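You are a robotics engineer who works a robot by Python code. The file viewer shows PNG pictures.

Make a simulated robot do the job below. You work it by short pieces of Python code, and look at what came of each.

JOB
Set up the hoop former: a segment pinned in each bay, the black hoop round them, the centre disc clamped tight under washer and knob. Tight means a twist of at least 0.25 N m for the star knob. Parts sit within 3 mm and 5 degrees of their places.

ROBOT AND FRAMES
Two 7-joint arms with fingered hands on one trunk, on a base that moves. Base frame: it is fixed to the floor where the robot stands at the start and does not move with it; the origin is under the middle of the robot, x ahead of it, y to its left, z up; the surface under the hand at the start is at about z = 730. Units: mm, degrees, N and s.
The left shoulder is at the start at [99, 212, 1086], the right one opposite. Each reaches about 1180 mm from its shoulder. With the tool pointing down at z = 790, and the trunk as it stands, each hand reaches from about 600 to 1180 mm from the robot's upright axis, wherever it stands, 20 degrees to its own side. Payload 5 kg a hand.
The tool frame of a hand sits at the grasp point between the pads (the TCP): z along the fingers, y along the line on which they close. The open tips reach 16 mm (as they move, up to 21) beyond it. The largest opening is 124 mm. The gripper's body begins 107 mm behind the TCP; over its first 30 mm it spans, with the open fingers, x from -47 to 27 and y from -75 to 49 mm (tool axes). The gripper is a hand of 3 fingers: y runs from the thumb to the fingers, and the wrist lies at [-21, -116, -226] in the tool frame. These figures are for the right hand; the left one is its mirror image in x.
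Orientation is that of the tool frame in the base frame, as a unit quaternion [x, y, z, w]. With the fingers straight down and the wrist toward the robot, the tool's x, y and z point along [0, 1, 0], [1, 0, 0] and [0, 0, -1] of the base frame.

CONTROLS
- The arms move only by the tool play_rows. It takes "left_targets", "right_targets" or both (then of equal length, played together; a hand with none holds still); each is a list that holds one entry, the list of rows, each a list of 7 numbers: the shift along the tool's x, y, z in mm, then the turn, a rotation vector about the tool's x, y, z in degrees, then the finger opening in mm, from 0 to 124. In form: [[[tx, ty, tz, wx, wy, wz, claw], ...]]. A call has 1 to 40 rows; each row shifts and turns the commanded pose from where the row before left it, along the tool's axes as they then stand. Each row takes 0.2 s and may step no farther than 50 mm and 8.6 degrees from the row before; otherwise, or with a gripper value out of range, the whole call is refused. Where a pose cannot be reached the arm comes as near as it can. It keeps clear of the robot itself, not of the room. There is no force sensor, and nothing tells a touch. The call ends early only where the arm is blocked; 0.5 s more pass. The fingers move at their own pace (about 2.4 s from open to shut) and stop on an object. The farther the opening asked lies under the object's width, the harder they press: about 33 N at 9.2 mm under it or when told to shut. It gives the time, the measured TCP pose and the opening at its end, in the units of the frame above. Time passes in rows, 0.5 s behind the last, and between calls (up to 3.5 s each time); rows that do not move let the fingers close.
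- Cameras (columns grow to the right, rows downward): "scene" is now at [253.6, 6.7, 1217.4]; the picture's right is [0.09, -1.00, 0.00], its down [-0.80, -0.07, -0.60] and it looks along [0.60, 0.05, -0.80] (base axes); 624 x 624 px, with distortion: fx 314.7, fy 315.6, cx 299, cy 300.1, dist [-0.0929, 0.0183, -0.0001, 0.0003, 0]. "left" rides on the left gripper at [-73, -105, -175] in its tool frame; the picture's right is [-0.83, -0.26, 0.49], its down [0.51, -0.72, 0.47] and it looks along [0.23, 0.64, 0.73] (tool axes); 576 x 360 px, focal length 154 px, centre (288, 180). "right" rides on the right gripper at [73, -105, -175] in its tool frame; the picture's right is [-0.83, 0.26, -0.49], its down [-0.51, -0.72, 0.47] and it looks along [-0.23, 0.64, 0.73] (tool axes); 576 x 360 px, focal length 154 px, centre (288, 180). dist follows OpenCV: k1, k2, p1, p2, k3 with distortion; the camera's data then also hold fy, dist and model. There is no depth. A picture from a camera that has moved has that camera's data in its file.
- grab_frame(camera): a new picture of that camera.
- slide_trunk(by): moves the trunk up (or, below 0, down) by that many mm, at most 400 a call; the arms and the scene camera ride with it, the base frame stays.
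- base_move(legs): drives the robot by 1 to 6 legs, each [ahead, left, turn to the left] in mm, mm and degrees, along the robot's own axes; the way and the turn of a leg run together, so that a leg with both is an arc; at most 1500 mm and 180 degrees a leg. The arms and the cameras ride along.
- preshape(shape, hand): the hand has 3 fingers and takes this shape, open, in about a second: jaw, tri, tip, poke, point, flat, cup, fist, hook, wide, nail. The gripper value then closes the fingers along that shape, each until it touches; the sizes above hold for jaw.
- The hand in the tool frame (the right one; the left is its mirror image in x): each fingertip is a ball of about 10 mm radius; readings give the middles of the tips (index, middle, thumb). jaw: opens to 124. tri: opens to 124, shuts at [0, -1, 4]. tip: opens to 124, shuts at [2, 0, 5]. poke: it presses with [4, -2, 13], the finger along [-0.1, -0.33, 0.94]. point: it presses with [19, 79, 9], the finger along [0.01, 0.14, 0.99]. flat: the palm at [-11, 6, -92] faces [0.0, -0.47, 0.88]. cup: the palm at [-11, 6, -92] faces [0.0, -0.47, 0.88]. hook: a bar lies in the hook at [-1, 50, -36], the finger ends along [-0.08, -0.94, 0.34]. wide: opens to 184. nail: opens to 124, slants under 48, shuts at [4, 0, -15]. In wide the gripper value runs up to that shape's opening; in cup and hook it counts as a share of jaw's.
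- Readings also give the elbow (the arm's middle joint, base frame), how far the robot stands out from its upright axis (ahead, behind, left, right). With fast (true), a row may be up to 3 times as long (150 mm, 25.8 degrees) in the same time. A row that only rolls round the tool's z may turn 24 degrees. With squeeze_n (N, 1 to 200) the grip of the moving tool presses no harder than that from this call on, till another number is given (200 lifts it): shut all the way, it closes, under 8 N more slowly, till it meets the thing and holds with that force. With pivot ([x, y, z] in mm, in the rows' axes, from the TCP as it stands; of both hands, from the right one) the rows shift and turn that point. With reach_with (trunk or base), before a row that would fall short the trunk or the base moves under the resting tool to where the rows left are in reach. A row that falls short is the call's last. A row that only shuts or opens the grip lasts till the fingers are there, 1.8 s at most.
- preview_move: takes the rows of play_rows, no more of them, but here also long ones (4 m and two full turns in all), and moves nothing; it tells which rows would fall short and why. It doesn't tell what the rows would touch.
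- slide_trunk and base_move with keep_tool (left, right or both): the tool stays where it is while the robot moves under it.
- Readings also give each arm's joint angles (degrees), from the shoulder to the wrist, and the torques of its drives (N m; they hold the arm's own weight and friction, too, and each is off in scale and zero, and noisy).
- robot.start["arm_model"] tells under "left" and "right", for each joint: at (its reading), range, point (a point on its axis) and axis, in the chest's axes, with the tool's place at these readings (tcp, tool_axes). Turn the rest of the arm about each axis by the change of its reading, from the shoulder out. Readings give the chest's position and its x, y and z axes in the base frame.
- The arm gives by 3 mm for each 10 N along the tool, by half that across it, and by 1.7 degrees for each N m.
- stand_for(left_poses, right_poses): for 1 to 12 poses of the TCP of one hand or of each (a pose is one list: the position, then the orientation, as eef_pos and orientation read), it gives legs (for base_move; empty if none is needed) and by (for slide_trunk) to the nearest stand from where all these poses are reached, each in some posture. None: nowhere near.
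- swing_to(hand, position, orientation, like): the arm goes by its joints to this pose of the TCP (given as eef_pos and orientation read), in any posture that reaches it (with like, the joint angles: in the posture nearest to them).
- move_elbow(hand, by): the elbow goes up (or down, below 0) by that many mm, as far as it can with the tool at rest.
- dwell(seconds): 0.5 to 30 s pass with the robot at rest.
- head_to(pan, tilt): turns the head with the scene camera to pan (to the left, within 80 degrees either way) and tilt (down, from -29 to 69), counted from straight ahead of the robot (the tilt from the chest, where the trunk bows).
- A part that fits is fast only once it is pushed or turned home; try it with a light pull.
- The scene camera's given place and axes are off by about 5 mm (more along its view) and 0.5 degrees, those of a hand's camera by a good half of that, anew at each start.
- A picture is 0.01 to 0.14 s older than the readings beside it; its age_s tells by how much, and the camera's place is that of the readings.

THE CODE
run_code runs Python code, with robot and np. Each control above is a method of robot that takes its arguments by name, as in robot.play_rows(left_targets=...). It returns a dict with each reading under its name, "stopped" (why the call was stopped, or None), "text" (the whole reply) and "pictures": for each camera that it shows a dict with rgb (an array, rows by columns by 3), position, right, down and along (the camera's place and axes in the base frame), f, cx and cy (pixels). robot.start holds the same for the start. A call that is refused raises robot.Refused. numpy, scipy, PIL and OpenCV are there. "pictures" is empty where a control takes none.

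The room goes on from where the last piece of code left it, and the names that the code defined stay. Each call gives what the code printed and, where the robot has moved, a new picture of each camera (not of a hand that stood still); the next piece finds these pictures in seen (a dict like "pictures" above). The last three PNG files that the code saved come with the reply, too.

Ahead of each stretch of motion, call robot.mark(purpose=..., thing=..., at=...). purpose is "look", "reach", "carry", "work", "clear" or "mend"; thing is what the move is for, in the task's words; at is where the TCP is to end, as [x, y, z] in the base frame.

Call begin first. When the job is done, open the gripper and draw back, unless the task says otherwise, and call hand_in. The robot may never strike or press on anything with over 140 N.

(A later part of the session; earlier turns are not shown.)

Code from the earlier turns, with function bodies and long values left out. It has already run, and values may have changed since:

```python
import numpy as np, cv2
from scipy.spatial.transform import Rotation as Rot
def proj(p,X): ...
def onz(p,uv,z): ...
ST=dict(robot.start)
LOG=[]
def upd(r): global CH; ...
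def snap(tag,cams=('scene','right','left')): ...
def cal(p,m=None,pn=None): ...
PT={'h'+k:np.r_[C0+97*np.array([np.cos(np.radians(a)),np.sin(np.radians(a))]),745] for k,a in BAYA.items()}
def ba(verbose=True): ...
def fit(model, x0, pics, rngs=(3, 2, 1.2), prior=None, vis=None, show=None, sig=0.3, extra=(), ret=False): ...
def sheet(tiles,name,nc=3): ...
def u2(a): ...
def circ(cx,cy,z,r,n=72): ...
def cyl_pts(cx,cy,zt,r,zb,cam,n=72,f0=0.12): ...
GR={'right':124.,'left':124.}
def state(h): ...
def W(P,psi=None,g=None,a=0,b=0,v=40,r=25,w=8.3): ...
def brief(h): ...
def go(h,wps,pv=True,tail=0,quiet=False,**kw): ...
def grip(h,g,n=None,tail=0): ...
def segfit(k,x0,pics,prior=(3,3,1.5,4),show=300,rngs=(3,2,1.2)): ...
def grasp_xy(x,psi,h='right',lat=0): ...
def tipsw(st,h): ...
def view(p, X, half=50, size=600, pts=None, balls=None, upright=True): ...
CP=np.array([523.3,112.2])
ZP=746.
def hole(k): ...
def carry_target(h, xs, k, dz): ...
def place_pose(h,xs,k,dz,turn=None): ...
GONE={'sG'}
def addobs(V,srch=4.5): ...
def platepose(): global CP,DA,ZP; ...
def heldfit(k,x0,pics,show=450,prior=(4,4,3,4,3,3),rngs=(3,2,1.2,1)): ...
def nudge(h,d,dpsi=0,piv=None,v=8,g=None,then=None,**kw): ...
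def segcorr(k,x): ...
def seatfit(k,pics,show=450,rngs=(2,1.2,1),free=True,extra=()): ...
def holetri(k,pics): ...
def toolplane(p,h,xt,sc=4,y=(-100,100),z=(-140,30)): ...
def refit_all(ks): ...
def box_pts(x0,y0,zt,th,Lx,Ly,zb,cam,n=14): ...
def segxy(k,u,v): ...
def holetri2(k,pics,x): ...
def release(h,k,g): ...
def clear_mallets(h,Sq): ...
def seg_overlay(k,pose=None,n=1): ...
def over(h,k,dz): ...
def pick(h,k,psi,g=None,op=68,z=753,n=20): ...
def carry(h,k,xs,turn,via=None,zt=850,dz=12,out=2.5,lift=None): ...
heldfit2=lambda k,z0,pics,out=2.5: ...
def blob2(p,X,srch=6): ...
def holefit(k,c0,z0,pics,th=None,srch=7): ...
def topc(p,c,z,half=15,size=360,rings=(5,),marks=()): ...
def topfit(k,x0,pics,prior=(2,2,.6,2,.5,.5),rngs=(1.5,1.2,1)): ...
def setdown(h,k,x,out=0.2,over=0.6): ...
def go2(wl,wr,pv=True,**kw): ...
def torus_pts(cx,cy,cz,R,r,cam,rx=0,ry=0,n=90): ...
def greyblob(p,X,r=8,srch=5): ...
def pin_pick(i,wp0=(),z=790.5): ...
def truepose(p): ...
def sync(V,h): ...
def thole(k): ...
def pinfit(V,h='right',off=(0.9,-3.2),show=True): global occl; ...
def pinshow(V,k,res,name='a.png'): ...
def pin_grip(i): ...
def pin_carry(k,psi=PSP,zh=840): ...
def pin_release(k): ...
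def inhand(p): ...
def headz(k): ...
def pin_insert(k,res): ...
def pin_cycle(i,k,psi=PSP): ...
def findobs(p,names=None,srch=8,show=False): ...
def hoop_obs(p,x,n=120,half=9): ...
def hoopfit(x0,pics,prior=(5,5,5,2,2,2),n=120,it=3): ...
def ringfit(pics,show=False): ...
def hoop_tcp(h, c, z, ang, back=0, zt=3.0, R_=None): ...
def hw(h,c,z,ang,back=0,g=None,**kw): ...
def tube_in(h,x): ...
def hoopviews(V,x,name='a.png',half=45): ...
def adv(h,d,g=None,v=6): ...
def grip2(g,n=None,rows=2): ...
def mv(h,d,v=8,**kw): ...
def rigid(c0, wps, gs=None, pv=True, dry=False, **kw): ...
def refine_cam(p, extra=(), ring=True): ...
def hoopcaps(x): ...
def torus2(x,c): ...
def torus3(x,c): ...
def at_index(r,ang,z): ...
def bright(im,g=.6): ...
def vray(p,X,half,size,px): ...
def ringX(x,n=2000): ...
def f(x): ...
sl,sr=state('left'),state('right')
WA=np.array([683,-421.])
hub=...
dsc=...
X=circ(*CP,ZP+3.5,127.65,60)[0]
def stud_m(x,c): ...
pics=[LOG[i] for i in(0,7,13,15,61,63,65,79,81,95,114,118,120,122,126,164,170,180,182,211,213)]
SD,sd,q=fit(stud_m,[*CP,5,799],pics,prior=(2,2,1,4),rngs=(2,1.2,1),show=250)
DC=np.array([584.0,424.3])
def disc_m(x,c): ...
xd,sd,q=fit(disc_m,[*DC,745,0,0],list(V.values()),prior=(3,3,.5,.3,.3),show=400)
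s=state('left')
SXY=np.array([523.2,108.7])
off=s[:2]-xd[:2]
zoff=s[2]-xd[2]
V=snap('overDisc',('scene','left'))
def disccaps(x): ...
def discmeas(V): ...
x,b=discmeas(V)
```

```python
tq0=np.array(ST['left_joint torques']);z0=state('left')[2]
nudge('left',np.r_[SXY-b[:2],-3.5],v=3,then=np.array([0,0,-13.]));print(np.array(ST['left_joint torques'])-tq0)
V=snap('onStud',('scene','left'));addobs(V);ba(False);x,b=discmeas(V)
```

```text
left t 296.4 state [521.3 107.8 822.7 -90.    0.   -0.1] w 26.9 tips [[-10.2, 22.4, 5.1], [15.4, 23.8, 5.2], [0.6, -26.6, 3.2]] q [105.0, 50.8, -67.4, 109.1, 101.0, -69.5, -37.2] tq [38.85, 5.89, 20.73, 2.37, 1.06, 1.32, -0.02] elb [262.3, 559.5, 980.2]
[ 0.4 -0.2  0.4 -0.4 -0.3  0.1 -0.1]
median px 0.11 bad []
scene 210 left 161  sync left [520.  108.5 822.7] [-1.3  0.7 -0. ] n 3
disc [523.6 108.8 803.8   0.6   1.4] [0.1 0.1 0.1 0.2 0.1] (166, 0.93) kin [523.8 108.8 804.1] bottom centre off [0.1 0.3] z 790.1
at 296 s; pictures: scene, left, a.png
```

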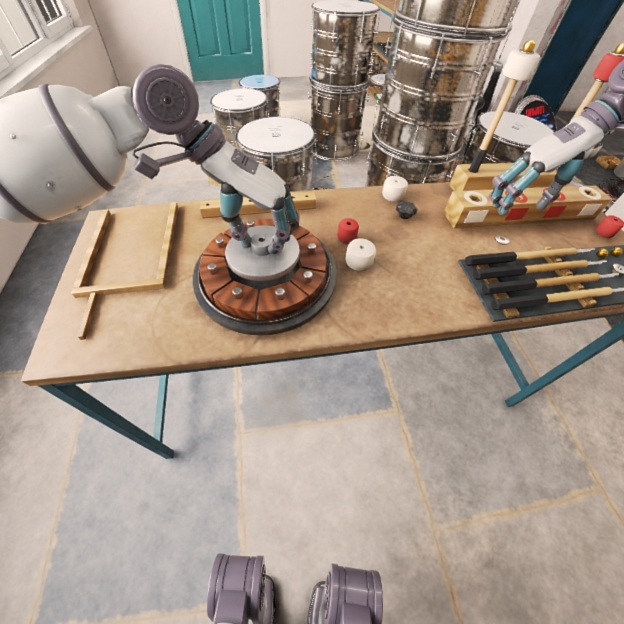

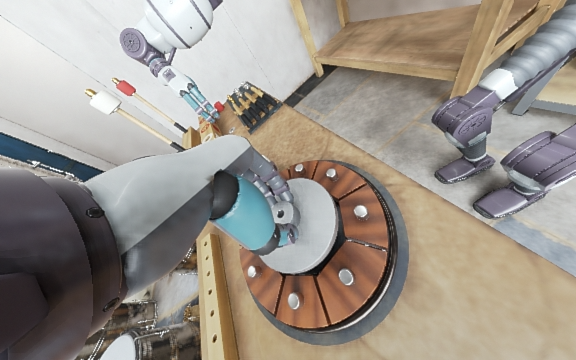

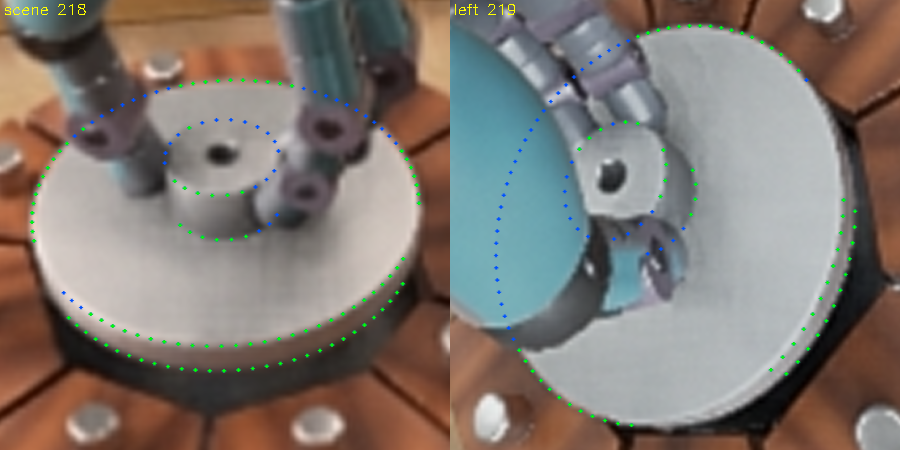

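```python
tq0=np.array(ST['left_joint torques']);s=state('left');kw=dict(a=s[4],b=s[5])
go('left',[W(s[:3]+[-0.6,-0.1,-8],v=5,r=1,**kw),W(s[:3]+[-0.6,-0.1,-(b[2]-750.6)],v=5,**kw)]);print(np.array(ST['left_joint torques'])-tq0)
V=snap('downDisc',('scene','left'));addobs(V);ba(False)
def disc_top(x,c):
    X,T,v=disc_m(x,c);v[90:180]=False;d=X-c;tt=(ZP+28.3-c[2])/d[:,2];hit=c[:2]+d[:,:2]*tt[:,None];v[:90]&=np.linalg.norm(hit[:90]-CP,axis=1)<68.5;return X,T,v
for c in V: refine_cam(V[c])
sync(V,'left')
x,sd,q=fit(disc_top,[*SXY,765.5,0,0],list(V.values()),prior=(3,3,3,3,3),show=450);print(x,sd,q,'kin top z',state('left')[2]-zoff);sheet(fit.tiles,'a.png')
```

```text
left t 298.3 state [518.2 109.  783.2 -90.    0.    0. ] w 26.7 tips [[-9.6, 22.3, 5.4], [16.1, 22.9, 4.9], [-0.6, -26.0, 2.9]] q [102.7, 50.9, -69.1, 108.8, 99.1, -66.8, -38.8] tq [37.77, 6.07, 19.84, 3.67, 1.52, 1.27, 0.13] elb [255.3, 564.2, 967.7]
[-1.1  0.2 -0.9  1.3  0.5 -0.1  0.1]
median px 0.11 bad []
 sync left [518.6 107.8 784.3] [ 0.4 -1.2  1.1] n 3
[522.6 108.  764.8   0.4   0. ] [0.1 0.1 0.2 0.3 0.2] (83, 0.89) kin top z 765.7247458535207
at 298 s; pictures: scene, left, a.png
```

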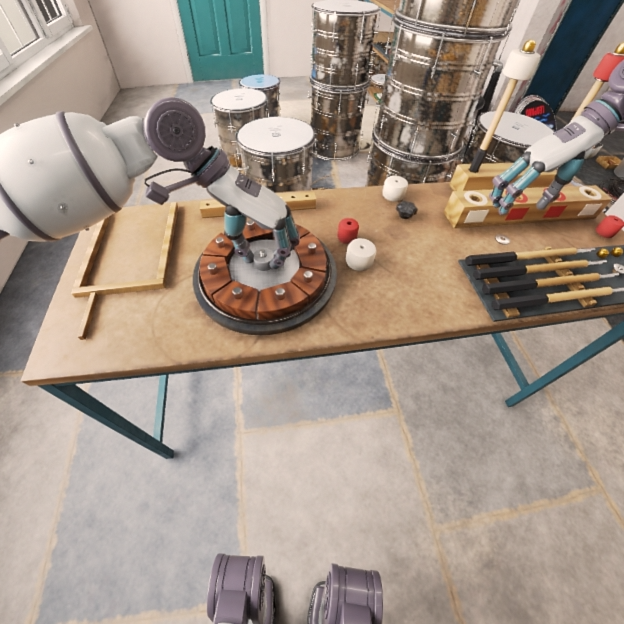

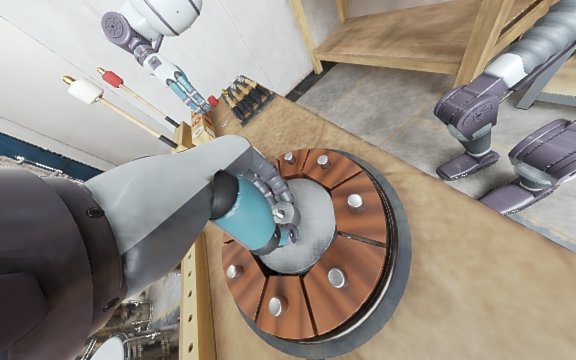

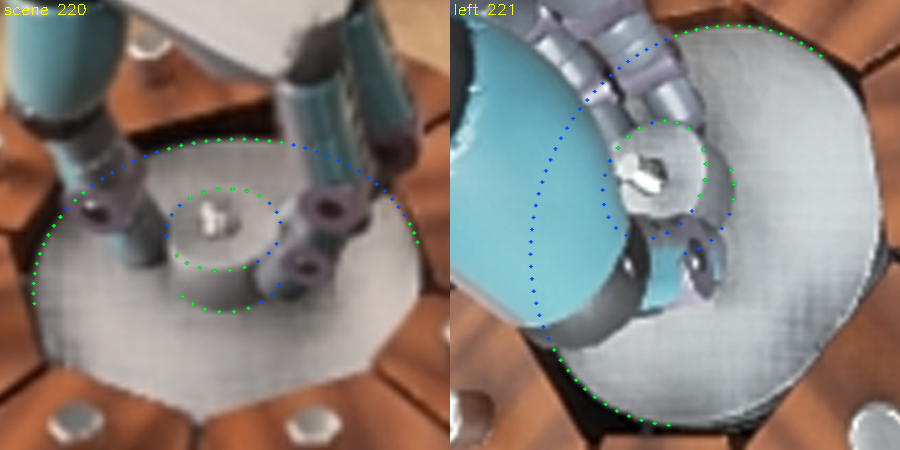

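```python
robot.mark(purpose='clear',thing='centre disc',at=[545,370,840])
grip('left',54)
sl=state('left')
def washer_m(x,c):
    X,T,v=cyl_pts(x[0],x[1],x[2],x[3],x[2]-x[5],c,n=32,f0=.55);X2,T2,U=circ(x[0],x[1],x[2],x[4],12)
    return np.vstack([X,X2]),np.vstack([T,T2]),np.r_[v,((c-X2)*U).sum(1)>0]
go2([W([*sl[:2],840],v=20,r=25),W([545,370,840],-90,54)],[W([683,-422,800],75,110,v=15)])
upd(robot.preshape(shape='nail',hand='right'));GR['right']=124;brief('right')
V=snap('hoverW');addobs(V);ba(False);refine_cam(V['scene']);sync(V,'right')
xw,sd,q=fit(washer_m,[683,-423,735,17,5.7,3.5],[V['right'],V['scene']]+[LOG[i] for i in(0,21,23,55,57,212)],prior=(3,3,2,2,1,1.5),rngs=(2,1.2,1),show=240);print(xw,sd,q);sheet(fit.tiles,'a.png',4)
```

```text
left t 299.8 state [517.5 108.  783.3 -90.1   0.    0. ] w 52.7 tips [[-8.6, 35.9, 4.6], [15.4, 36.4, 4.7], [0.2, -37.8, 4.0]] q [102.6, 51.0, -69.1, 108.9, 99.1, -66.7, -38.8] tq [35.35, 7.14, 17.13, 3.14, 0.91, 0.54, 0.06] elb [257.5, 561.2, 967.7]
left t 302.4 state [545.  370.1 840.3 -89.9  -0.1   0.1] w 52.7 tips [[-8.9, 36.6, 5.0], [15.4, 36.4, 4.7], [0.2, -37.8, 4.0]] q [103.0, 67.4, -62.0, 95.1, 115.4, -80.9, -65.5] tq [31.69, 11.36, 17.27, 1.62, 1.26, 0.06, 0.04] elb [151.6, 640.1, 1017.8]
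right t 302.4 state [ 683.4 -422.1  802.6   75.2    0.3   -0.2] w 112.0 tips [[8.4, 63.9, 5.2], [-15.0, 63.6, 4.6], [-0.7, -66.0, 4.2]] q [116.8, 57.0, -81.8, 69.3, 119.0, -73.1, -69.0] tq [41.64, 6.01, 19.18, 2.15, 1.42, -0.08, 0.38] elb [234.1, -594.5, 1043.8]
right t 303.3 state [ 683.6 -422.1  802.4   75.2    0.2   -0.1] w 111.9 tips [[0.6, 71.1, 3.0], [-12.8, -3.8, -50.7], [-0.5, -72.9, 2.1]] q [116.8, 57.0, -81.8, 69.3, 119.1, -73.1, -69.0] tq [43.03, 6.25, 18.0, 3.53, 1.55, -0.13, 0.14] elb [234.1, -594.5, 1043.8]
median px 0.11 bad []
 sync right [ 684.2 -421.4  801.1] [ 0.6  0.7 -1.3] n 6
[ 686.9 -424.9  734.4   17.     5.4    0.1] [0.1 0.1 0.1 0.1 0.1 0.2] (240, 0.84)
at 304 s; pictures: scene, right, left, a.png
```

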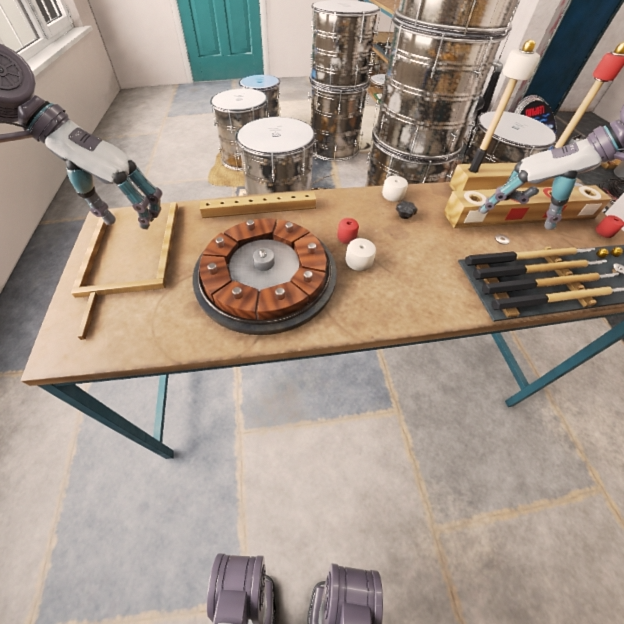

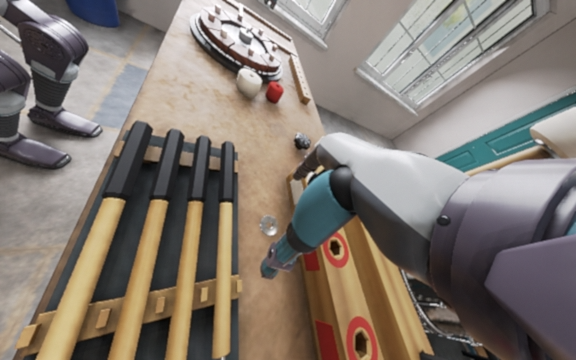

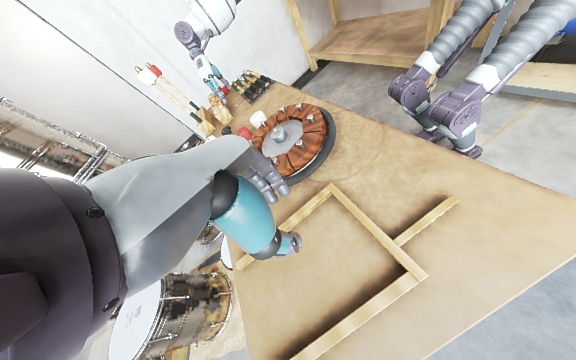

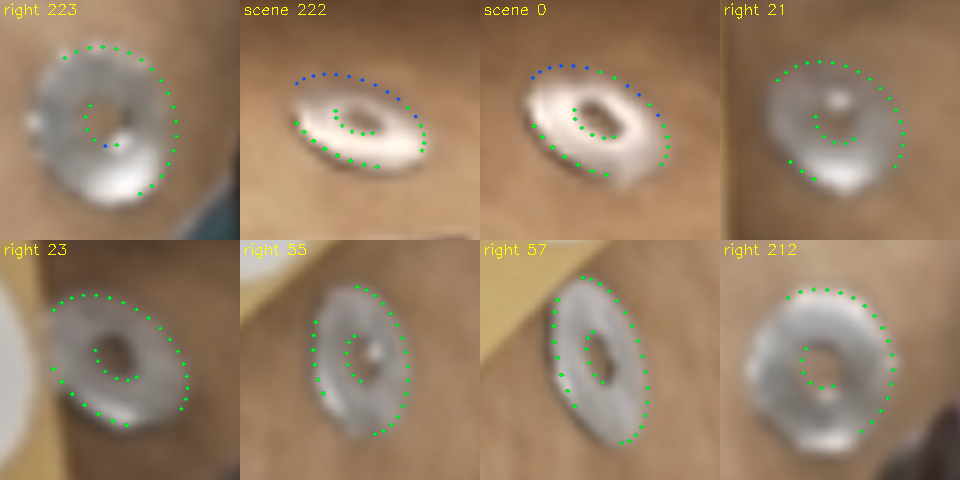

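```python
WA=np.array([686.3,-424.4])
robot.mark(purpose='reach',thing='washer',at=[*WA,735])
go('right',[W([*WA,762],75,44,v=8)],tail=2)
V=snap('lowW',('scene','right'));addobs(V);ba(False);refine_cam(V['scene']);sync(V,'right');print(tipsw(ST,'right'))
sheet([toolplane(V['scene'],'right',0,sc=4,y=(-70,70),z=(-80,45)),cv2.resize(view(V['right'],[*WA,750],50,500,balls=tipsw(ST,'right')[[0,2]]),(560,500))],'a.png')
```

```text
right t 306.1 state [ 684.7 -425.9  761.8   74.8   -0.2    0.1] w 38.7 tips [[3.3, 29.1, -14.3], [-13.1, -4.4, -59.1], [3.7, -30.5, -14.8]] q [113.2, 56.4, -80.9, 67.7, 119.1, -71.1, -71.2] tq [41.94, 10.46, 17.7, 3.47, 1.32, -0.25, 0.14] elb [239.0, -590.5, 1025.4]
median px 0.11 bad []
 sync right [ 685.8 -424.5  762.5] [1.1 1.4 0.7] n 5
[[ 690.2 -395.6  776.9]
 [ 697.3 -432.4  821.5]
 [ 674.2 -453.   777.2]]
at 306 s; pictures: scene, right, a.png
```

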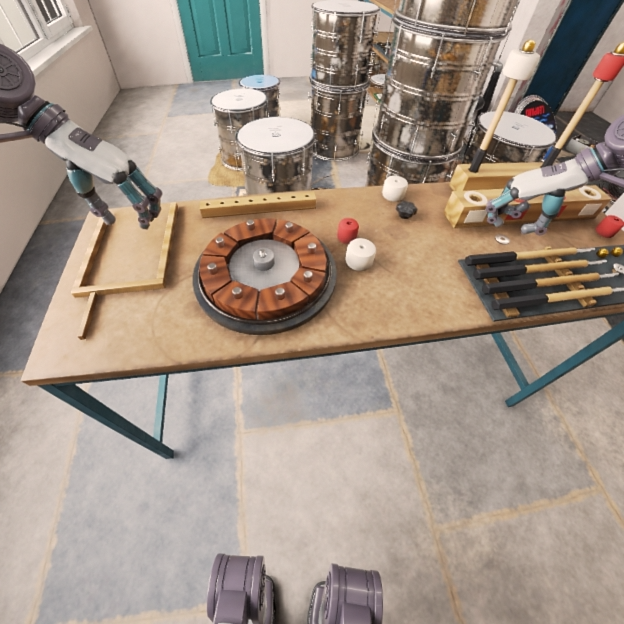

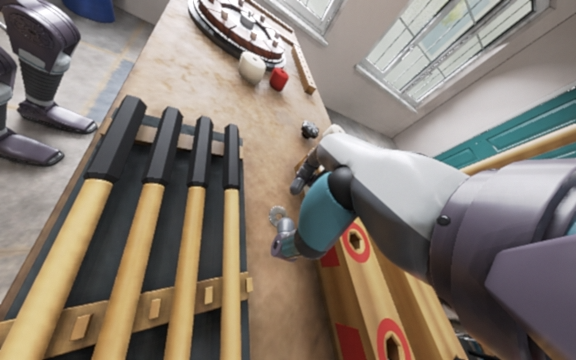

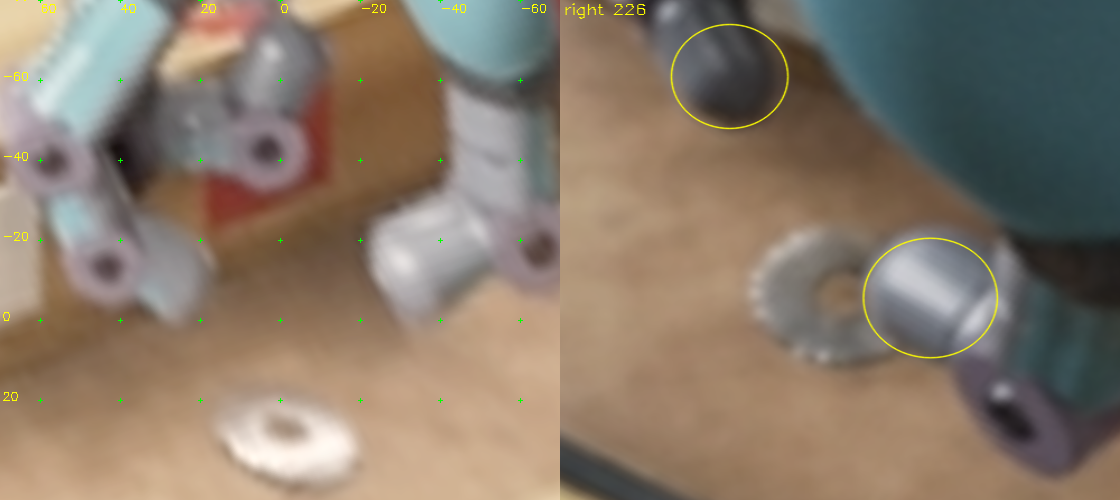

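```python
print(state('right'), state('left'), len(LOG))
```

```text
[ 685.8 -424.5  762.5   74.8   -0.2    0.1   44. ] [545.3 369.7 840.1 -90.    0.    0.1  54. ] 227
at 306 s; pictures: none, as the robot has not moved
```

```python
V=snap('w0')
WA=np.array([686.3,-424.4,734.4])
tl=[view(V['right'],WA+[0,0,10],45,500,pts=[WA]),view(V['scene'],WA+[0,0,10],70,500,pts=[WA])]
KN=np.array([733,-192,750.])
for i in [21,23,55,57,59,45]: tl.append(bright(view(LOG[i],KN,45,500)))
sheet(tl,'a.png',4)
from PIL import Image
Image.fromarray(V['scene']['rgb']).resize((1248,1248),Image.BICUBIC).save('b.png')
Image.fromarray(V['right']['rgb']).resize((1152,720),Image.BICUBIC).save('c.png')
```

```text
at 306 s; pictures: a.png, b.png, c.png
```

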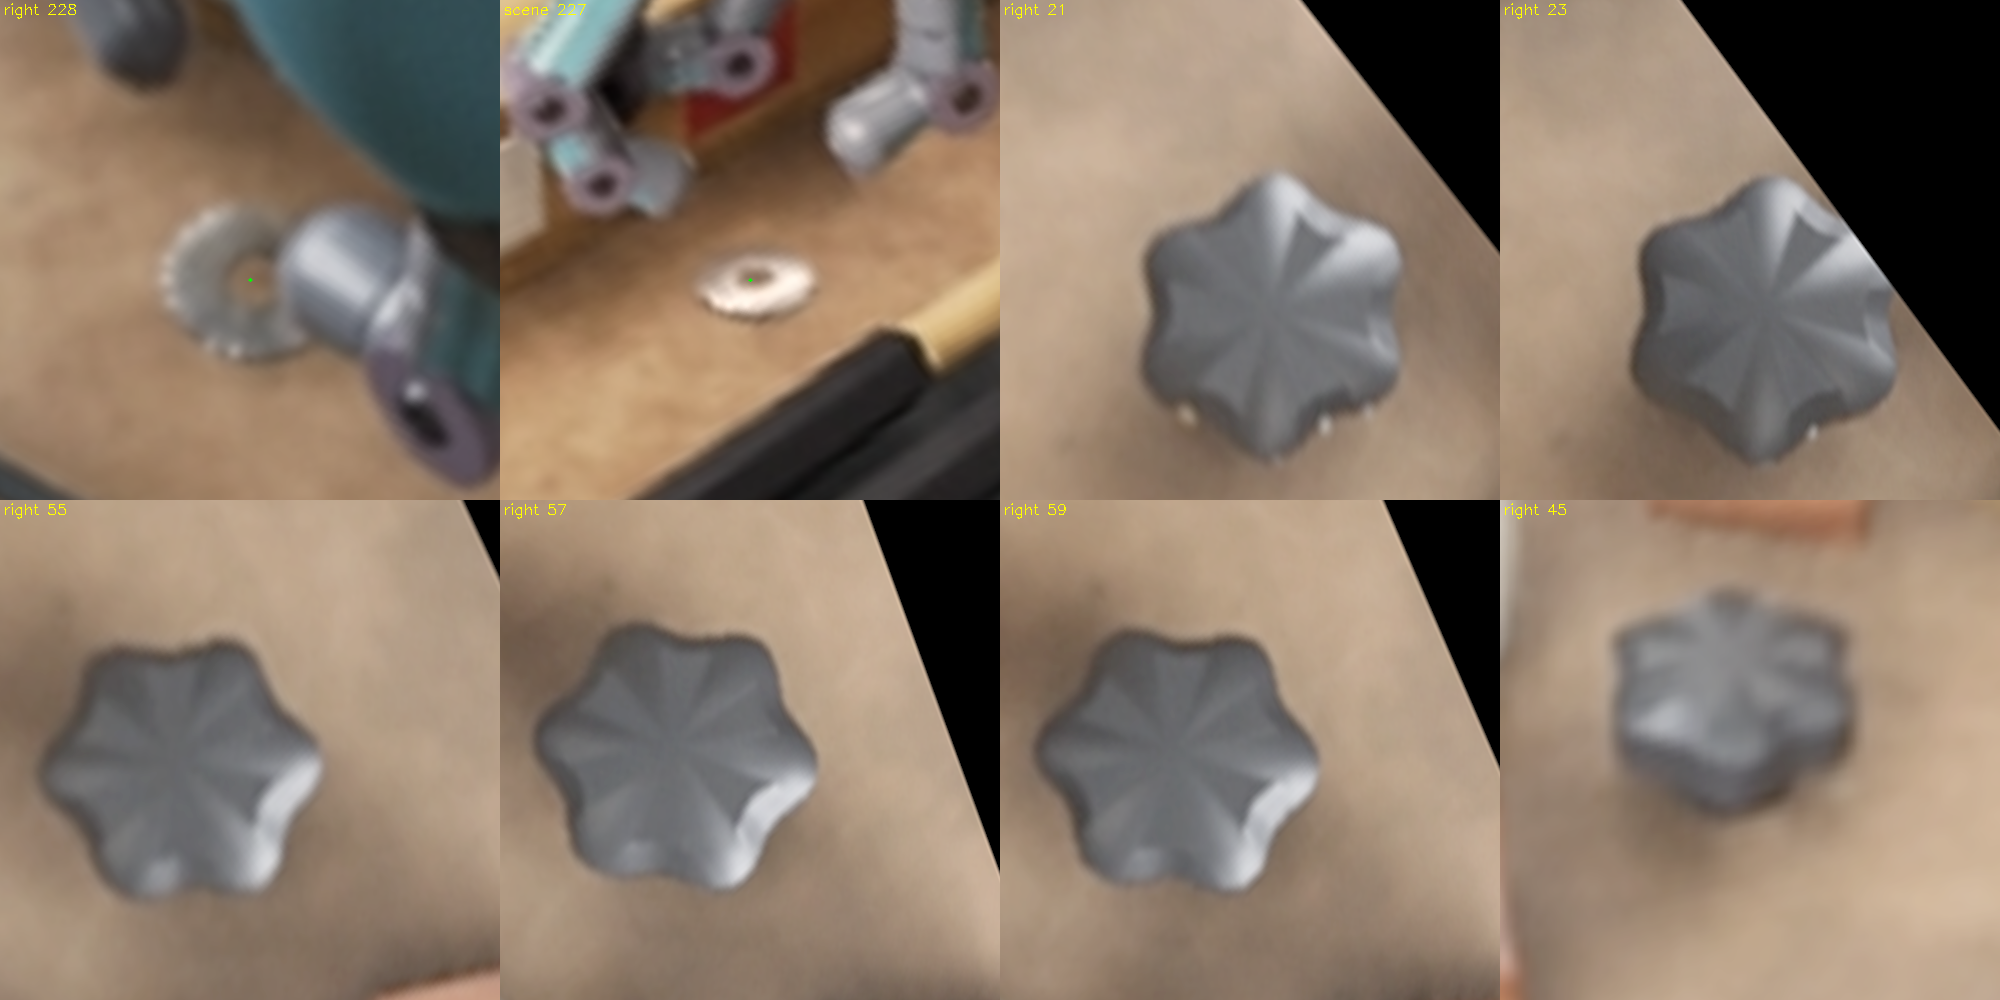

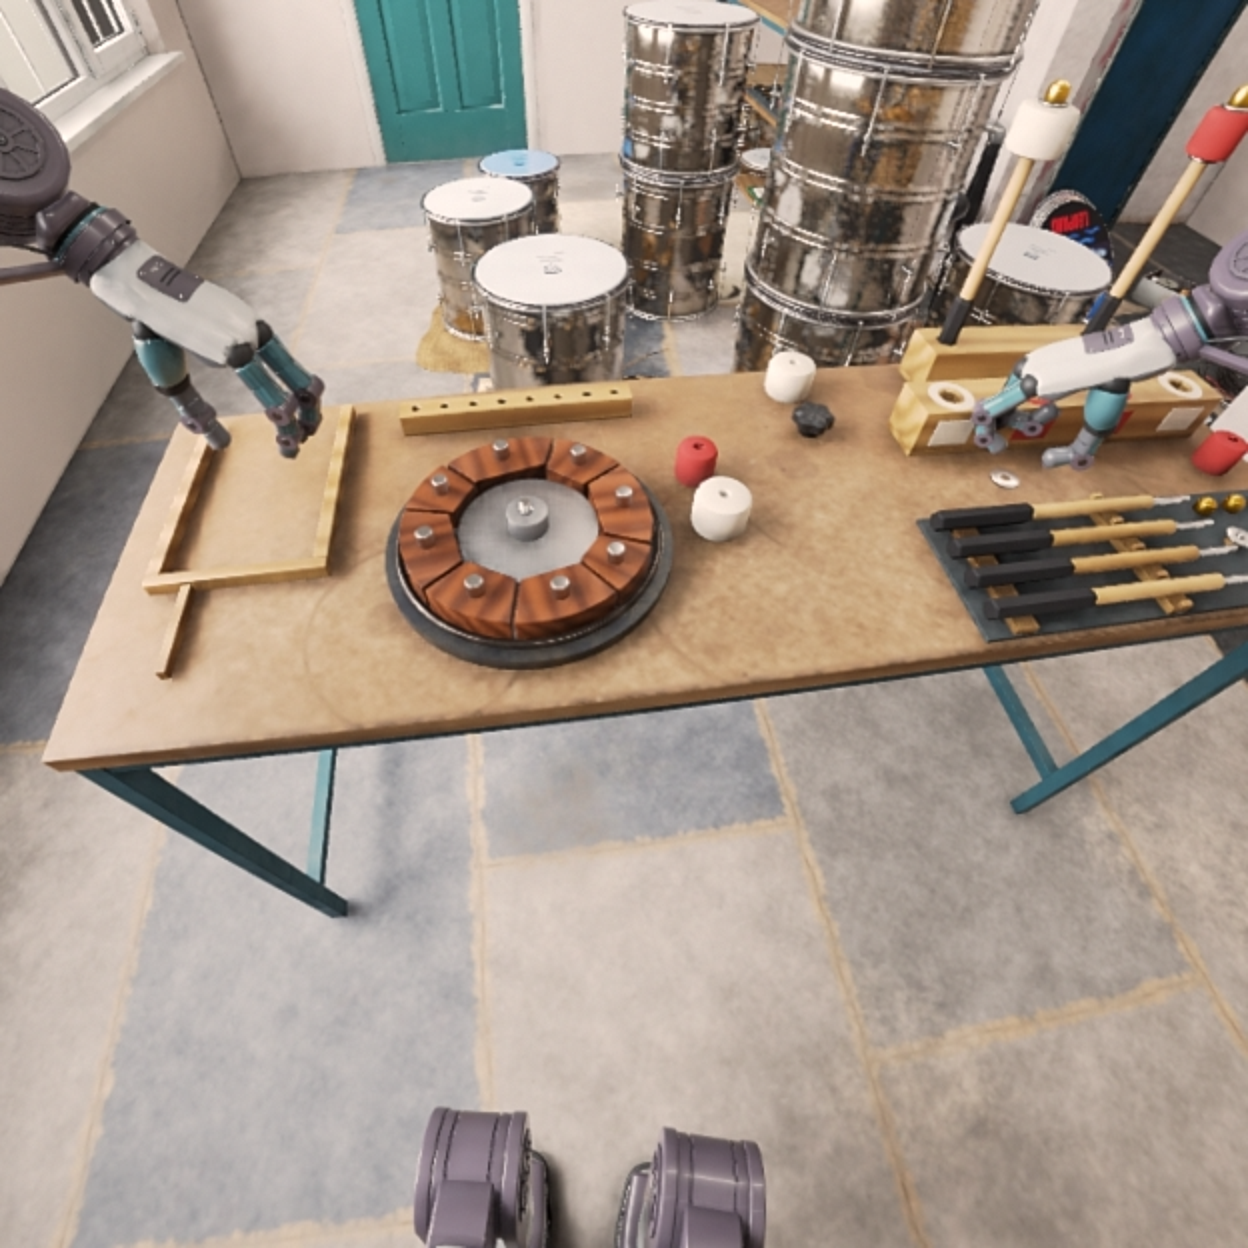

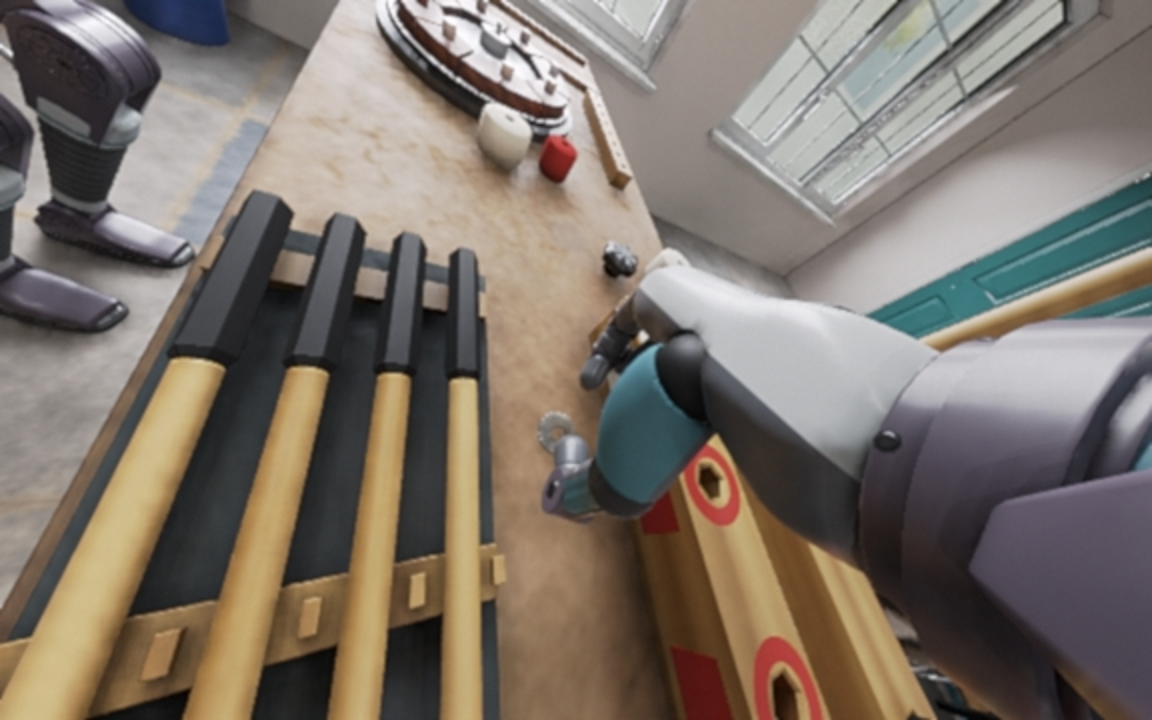

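```python
p=V['scene'];q=cal(p)
X=onz(q,np.array([619,268.]),738) if True else None
print(X)
X=np.array(X).reshape(-1)[:3]
c=[]
for p in LOG:
    q=cal(p);d=X-q['position']
    if d@q['along']<50: continue
    uv=proj(q,X);h,w=p['rgb'].shape[:2]
    if 5<uv[0]<w-5 and 5<uv[1]<h-5: c.append((np.linalg.norm(d)/q['f'],p['id']))
c.sort();print(c[:12])
tl=[view(LOG[i],X,80,500) for _,i in c[:8]]
sheet(tl,'a.png',4)
```

```text
[ 617.4 -682.9  738. ]
[(np.float64(1.971198416269279), 37), (np.float64(1.9717692940881775), 35), (np.float64(2.257419908567641), 33), (np.float64(2.3186813257023817), 31), (np.float64(3.1134062638811066), 177), (np.float64(3.1138116249031778), 199), (np.float64(3.113983883911554), 227), (np.float64(3.114099588375081), 88), (np.float64(3.114117406296149), 214), (np.float64(3.114304961580088), 90), (np.float64(3.114314391141765), 54), (np.float64(3.114459461301148), 222)]
at 306 s; pictures: a.png
```

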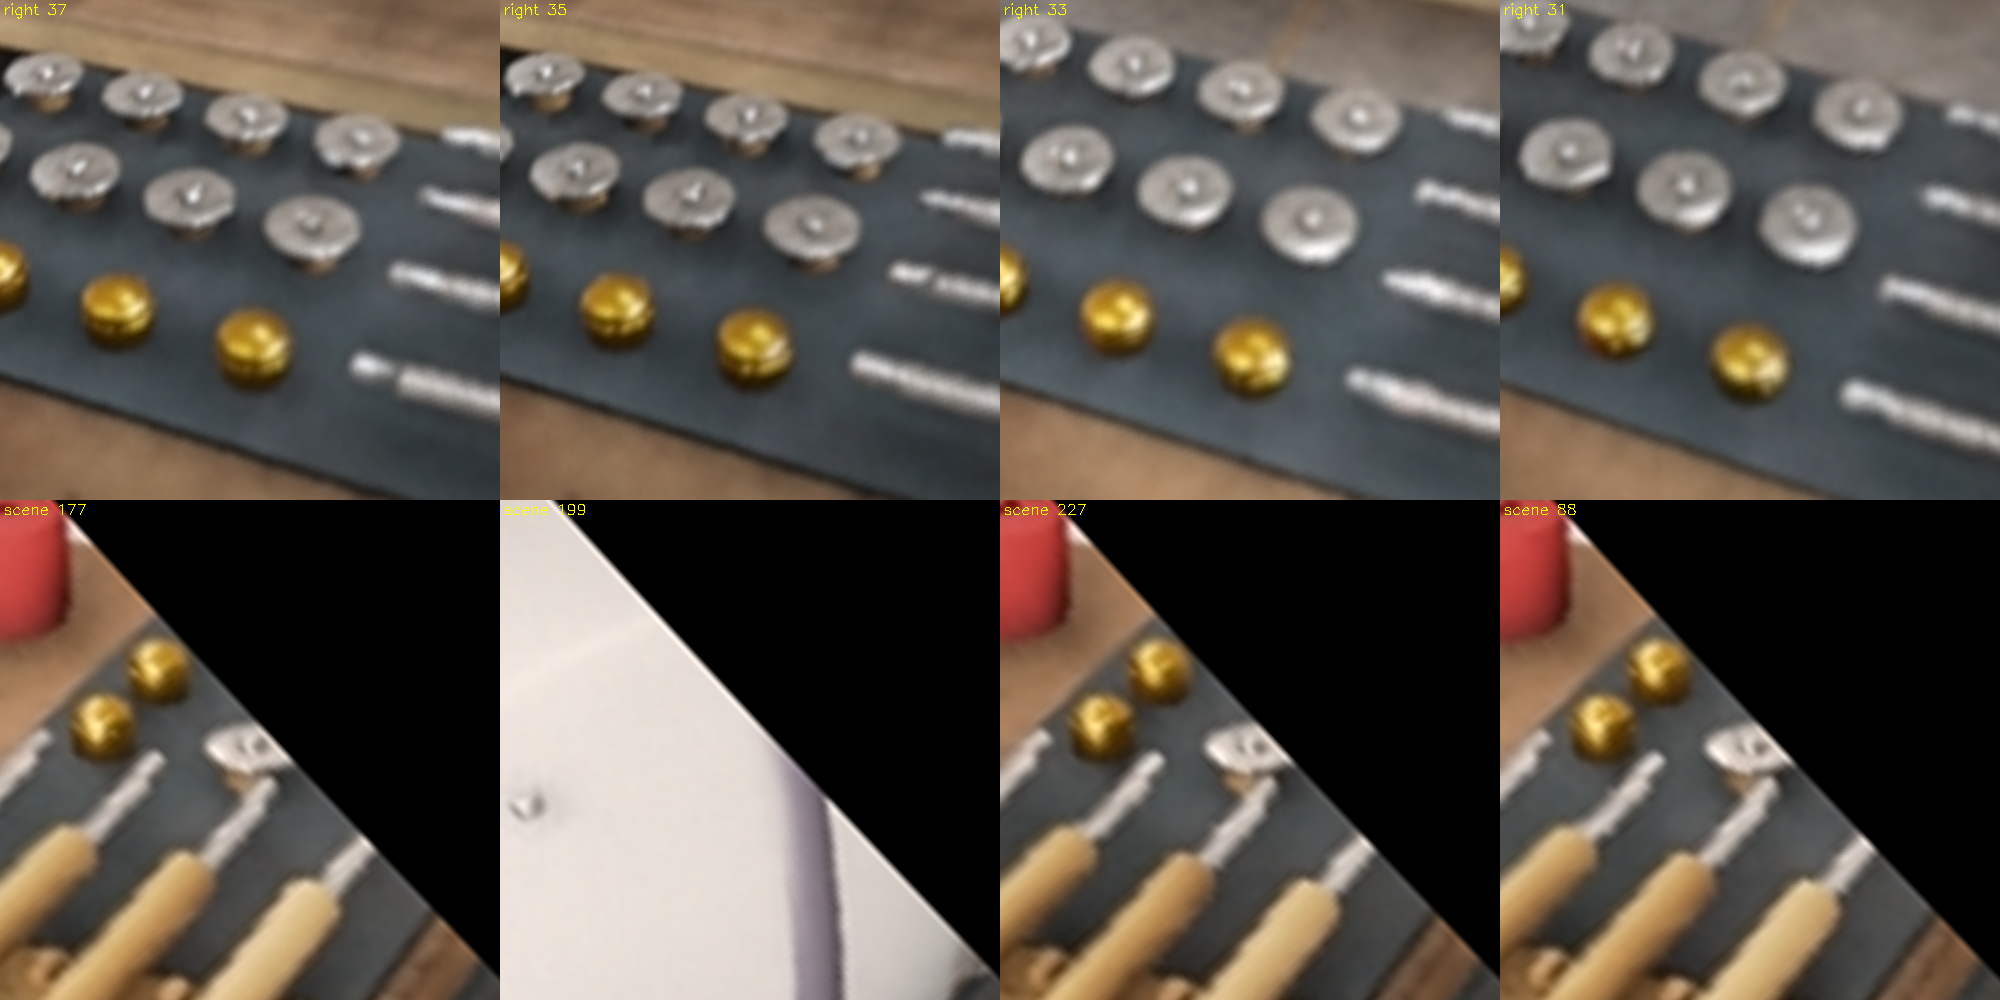

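```python
print('tq before',ST['right_joint torques'])
robot.mark(purpose='reach',thing='washer',at=[689.8,-424.6,731])
s=state('right')
go('right',[W([689.8,-424.6,748],s[3],44,v=12,r=5),W([689.8,-424.6,735],s[3],44,v=6)])
V=snap('w1',('scene','right'))
tp=tipsw(ST,'right');print(tp)
tl=[view(V['right'],WA,45,600,pts=[WA],balls=tp),view(V['scene'],WA+[0,0,5],60,600,pts=[WA],balls=tp),view(V['right'],WA,45,600),view(V['scene'],WA+[0,0,5],60,600)]
sheet(tl,'a.png',2)
```

```text
tq before [41.94, 10.46, 17.7, 3.47, 1.32, -0.25, 0.14]
right t 307.3 state [ 689.6 -424.8  735.4   74.7   -0.2    0.3] w 43.1 tips [[3.5, 30.7, -15.0], [-13.5, -3.7, -56.9], [2.8, -31.7, -16.9]] q [111.9, 55.2, -82.0, 65.6, 119.9, -69.5, -73.3] tq [42.22, 7.14, 17.19, 3.48, 1.08, -0.03, 0.54] elb [241.8, -585.7, 1015.2]
[[ 694.4 -394.3  750.5]
 [ 701.8 -432.2  792.2]
 [ 678.6 -454.7  752.2]]
at 307 s; pictures: scene, right, a.png
```

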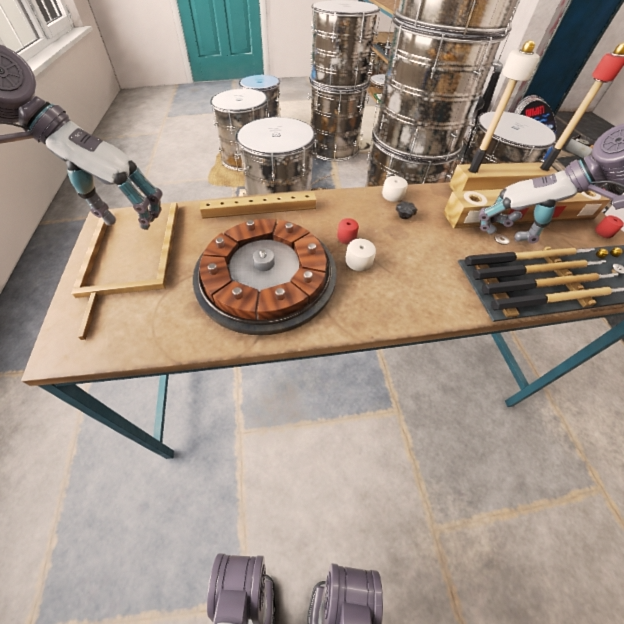

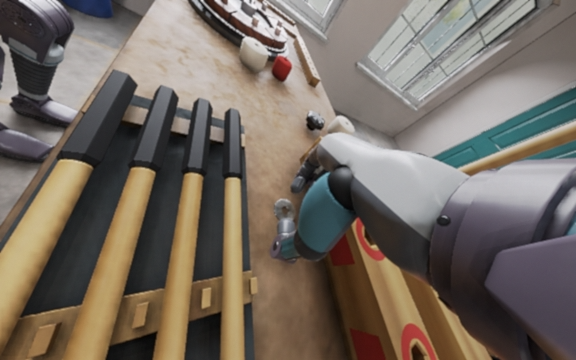

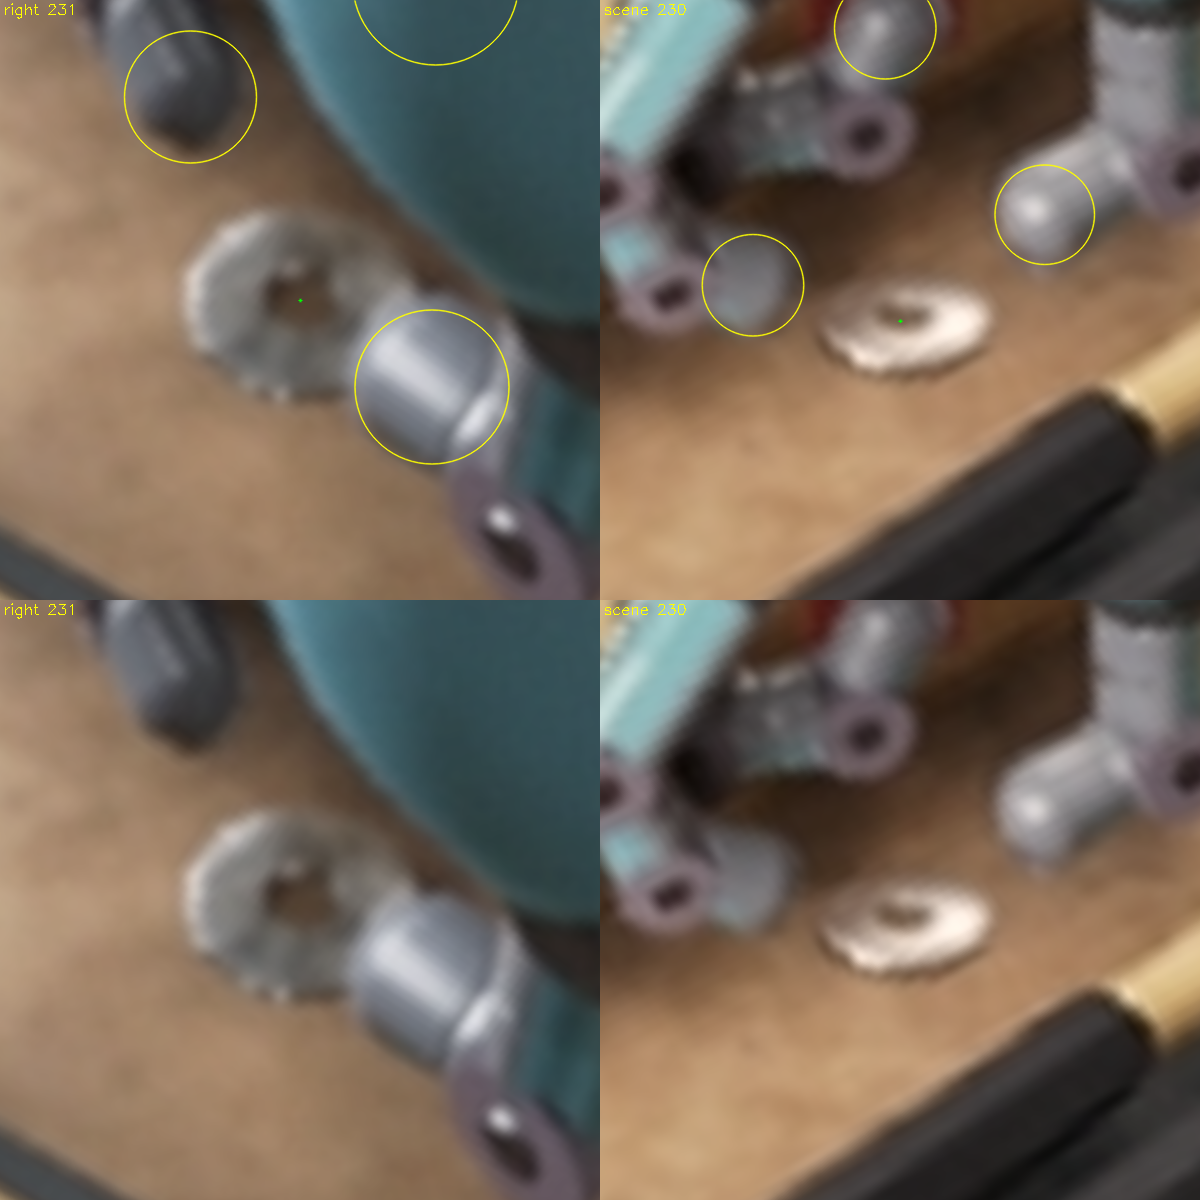

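```python
r=upd(robot.play_rows(right_targets=[[[0,0,3,0,0,0,44],[0,0,2.5,0,0,0,44],[0,0,1.5,0,0,0,44]]]));brief('right')
V=snap('w2',('scene','right'))
tp=tipsw(ST,'right');print(tp)
tl=[view(V['right'],WA,45,600,pts=[WA],balls=tp),view(V['scene'],WA+[0,0,5],60,600,pts=[WA],balls=tp),view(V['right'],WA,45,600),view(V['scene'],WA+[0,0,5],60,600)]
sheet(tl,'a.png',2)
```

```text
right t 308.1 state [ 688.3 -424.7  728.3   74.8   -0.2    0.3] w 43.1 tips [[3.5, 30.7, -15.0], [-13.5, -3.7, -56.9], [2.8, -31.7, -16.9]] q [111.2, 54.9, -81.8, 65.2, 119.9, -69.3, -73.8] tq [43.01, 10.29, 17.73, 1.94, 1.4, -0.06, 0.41] elb [245.9, -583.5, 1013.6]
[[ 693.  -394.2  743.4]
 [ 700.6 -432.1  785.1]
 [ 677.4 -454.6  745.1]]
at 308 s; pictures: scene, right, a.png
```

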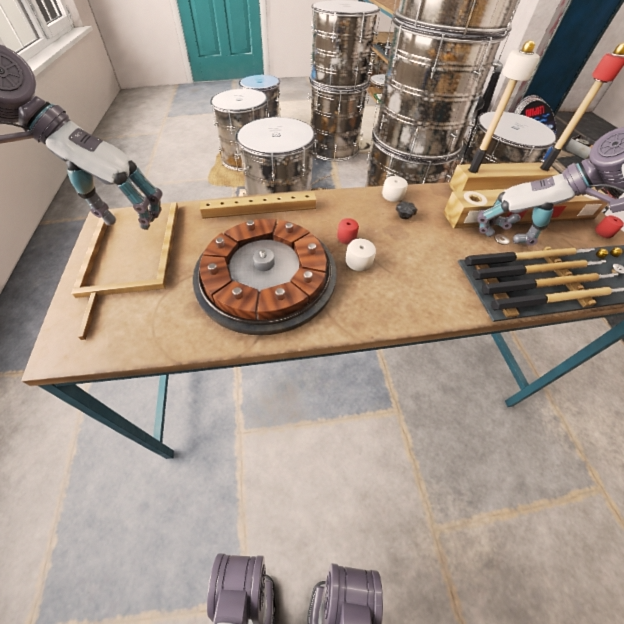

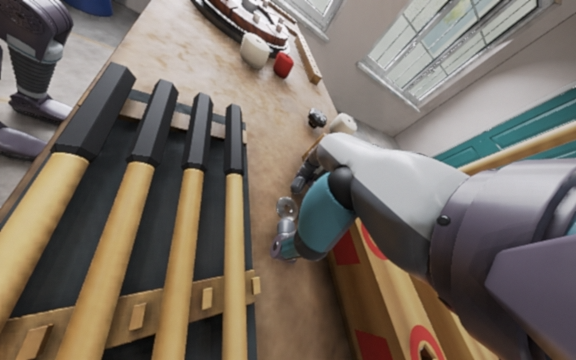

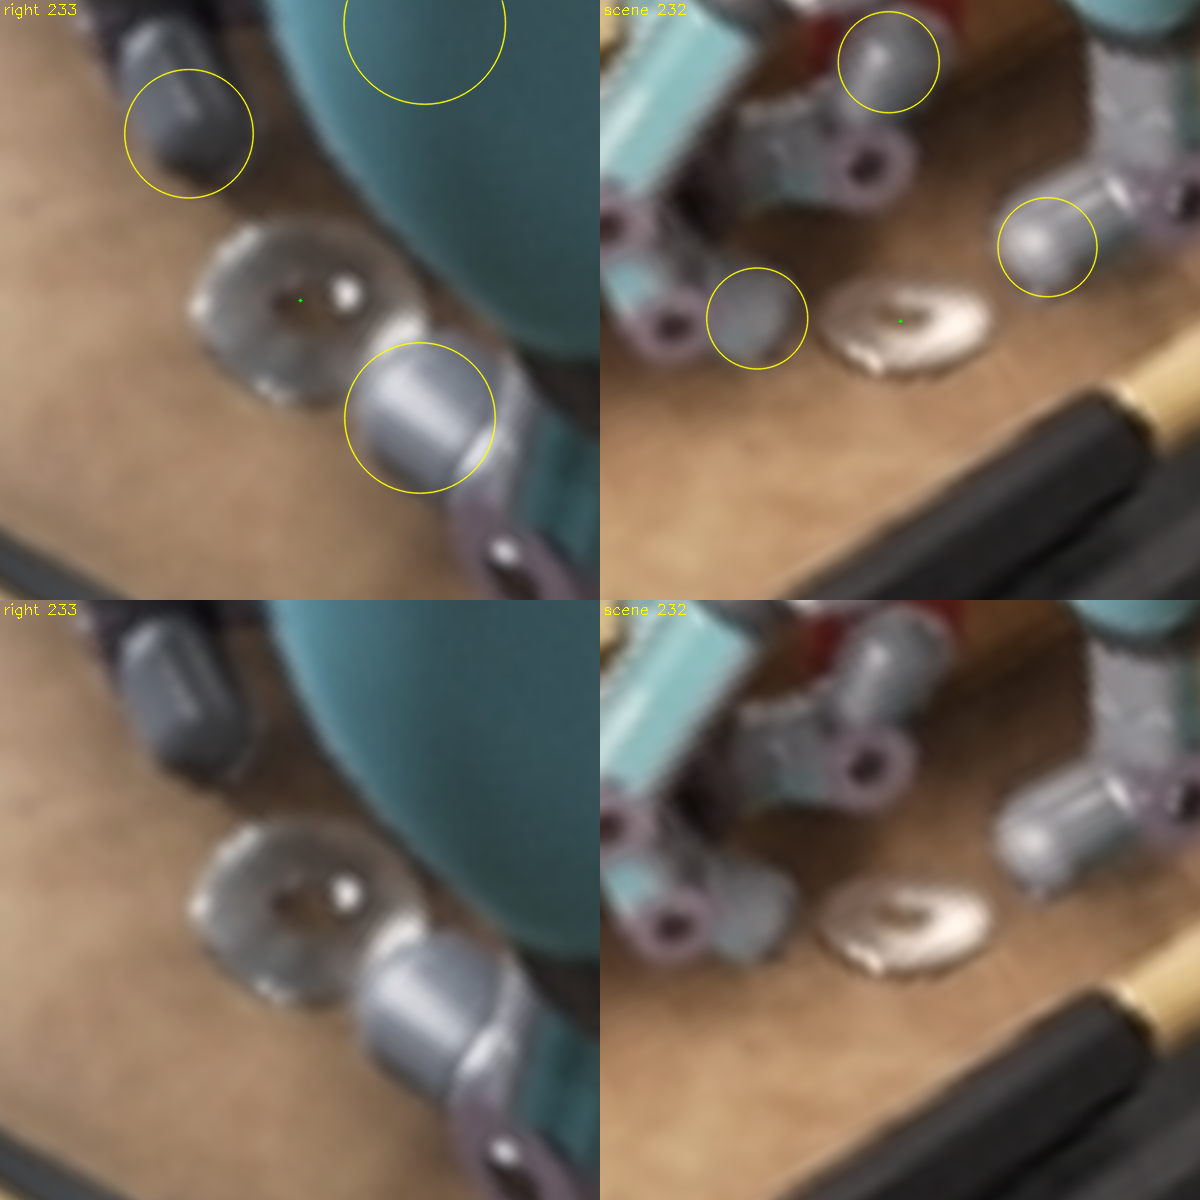

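```python
r=upd(robot.play_rows(right_targets=[[[0,0,2,0,0,0,44],[0,0,1.5,0,0,0,44]]]));brief('right')
V=snap('w3',('scene','right'))
tp=tipsw(ST,'right');print(tp)
tl=[view(V['right'],WA,45,600,pts=[WA],balls=tp),view(V['scene'],WA+[0,0,5],60,600,pts=[WA],balls=tp)]
sheet(tl,'a.png',2)
```

```text
right t 309.0 state [ 688.4 -425.7  724.5   74.7   -0.3    0.2] w 44.2 tips [[2.8, 32.9, -15.7], [-13.5, -3.7, -56.9], [2.8, -31.7, -16.9]] q [110.9, 55.0, -81.7, 65.3, 119.9, -69.1, -74.0] tq [40.92, 9.09, 16.37, 3.56, 1.29, -0.27, 0.25] elb [241.4, -584.1, 1012.1]
[[ 694.4 -393.3  740.4]
 [ 700.5 -433.2  781.3]
 [ 677.4 -455.6  741.2]]
at 309 s; pictures: scene, a.png
```

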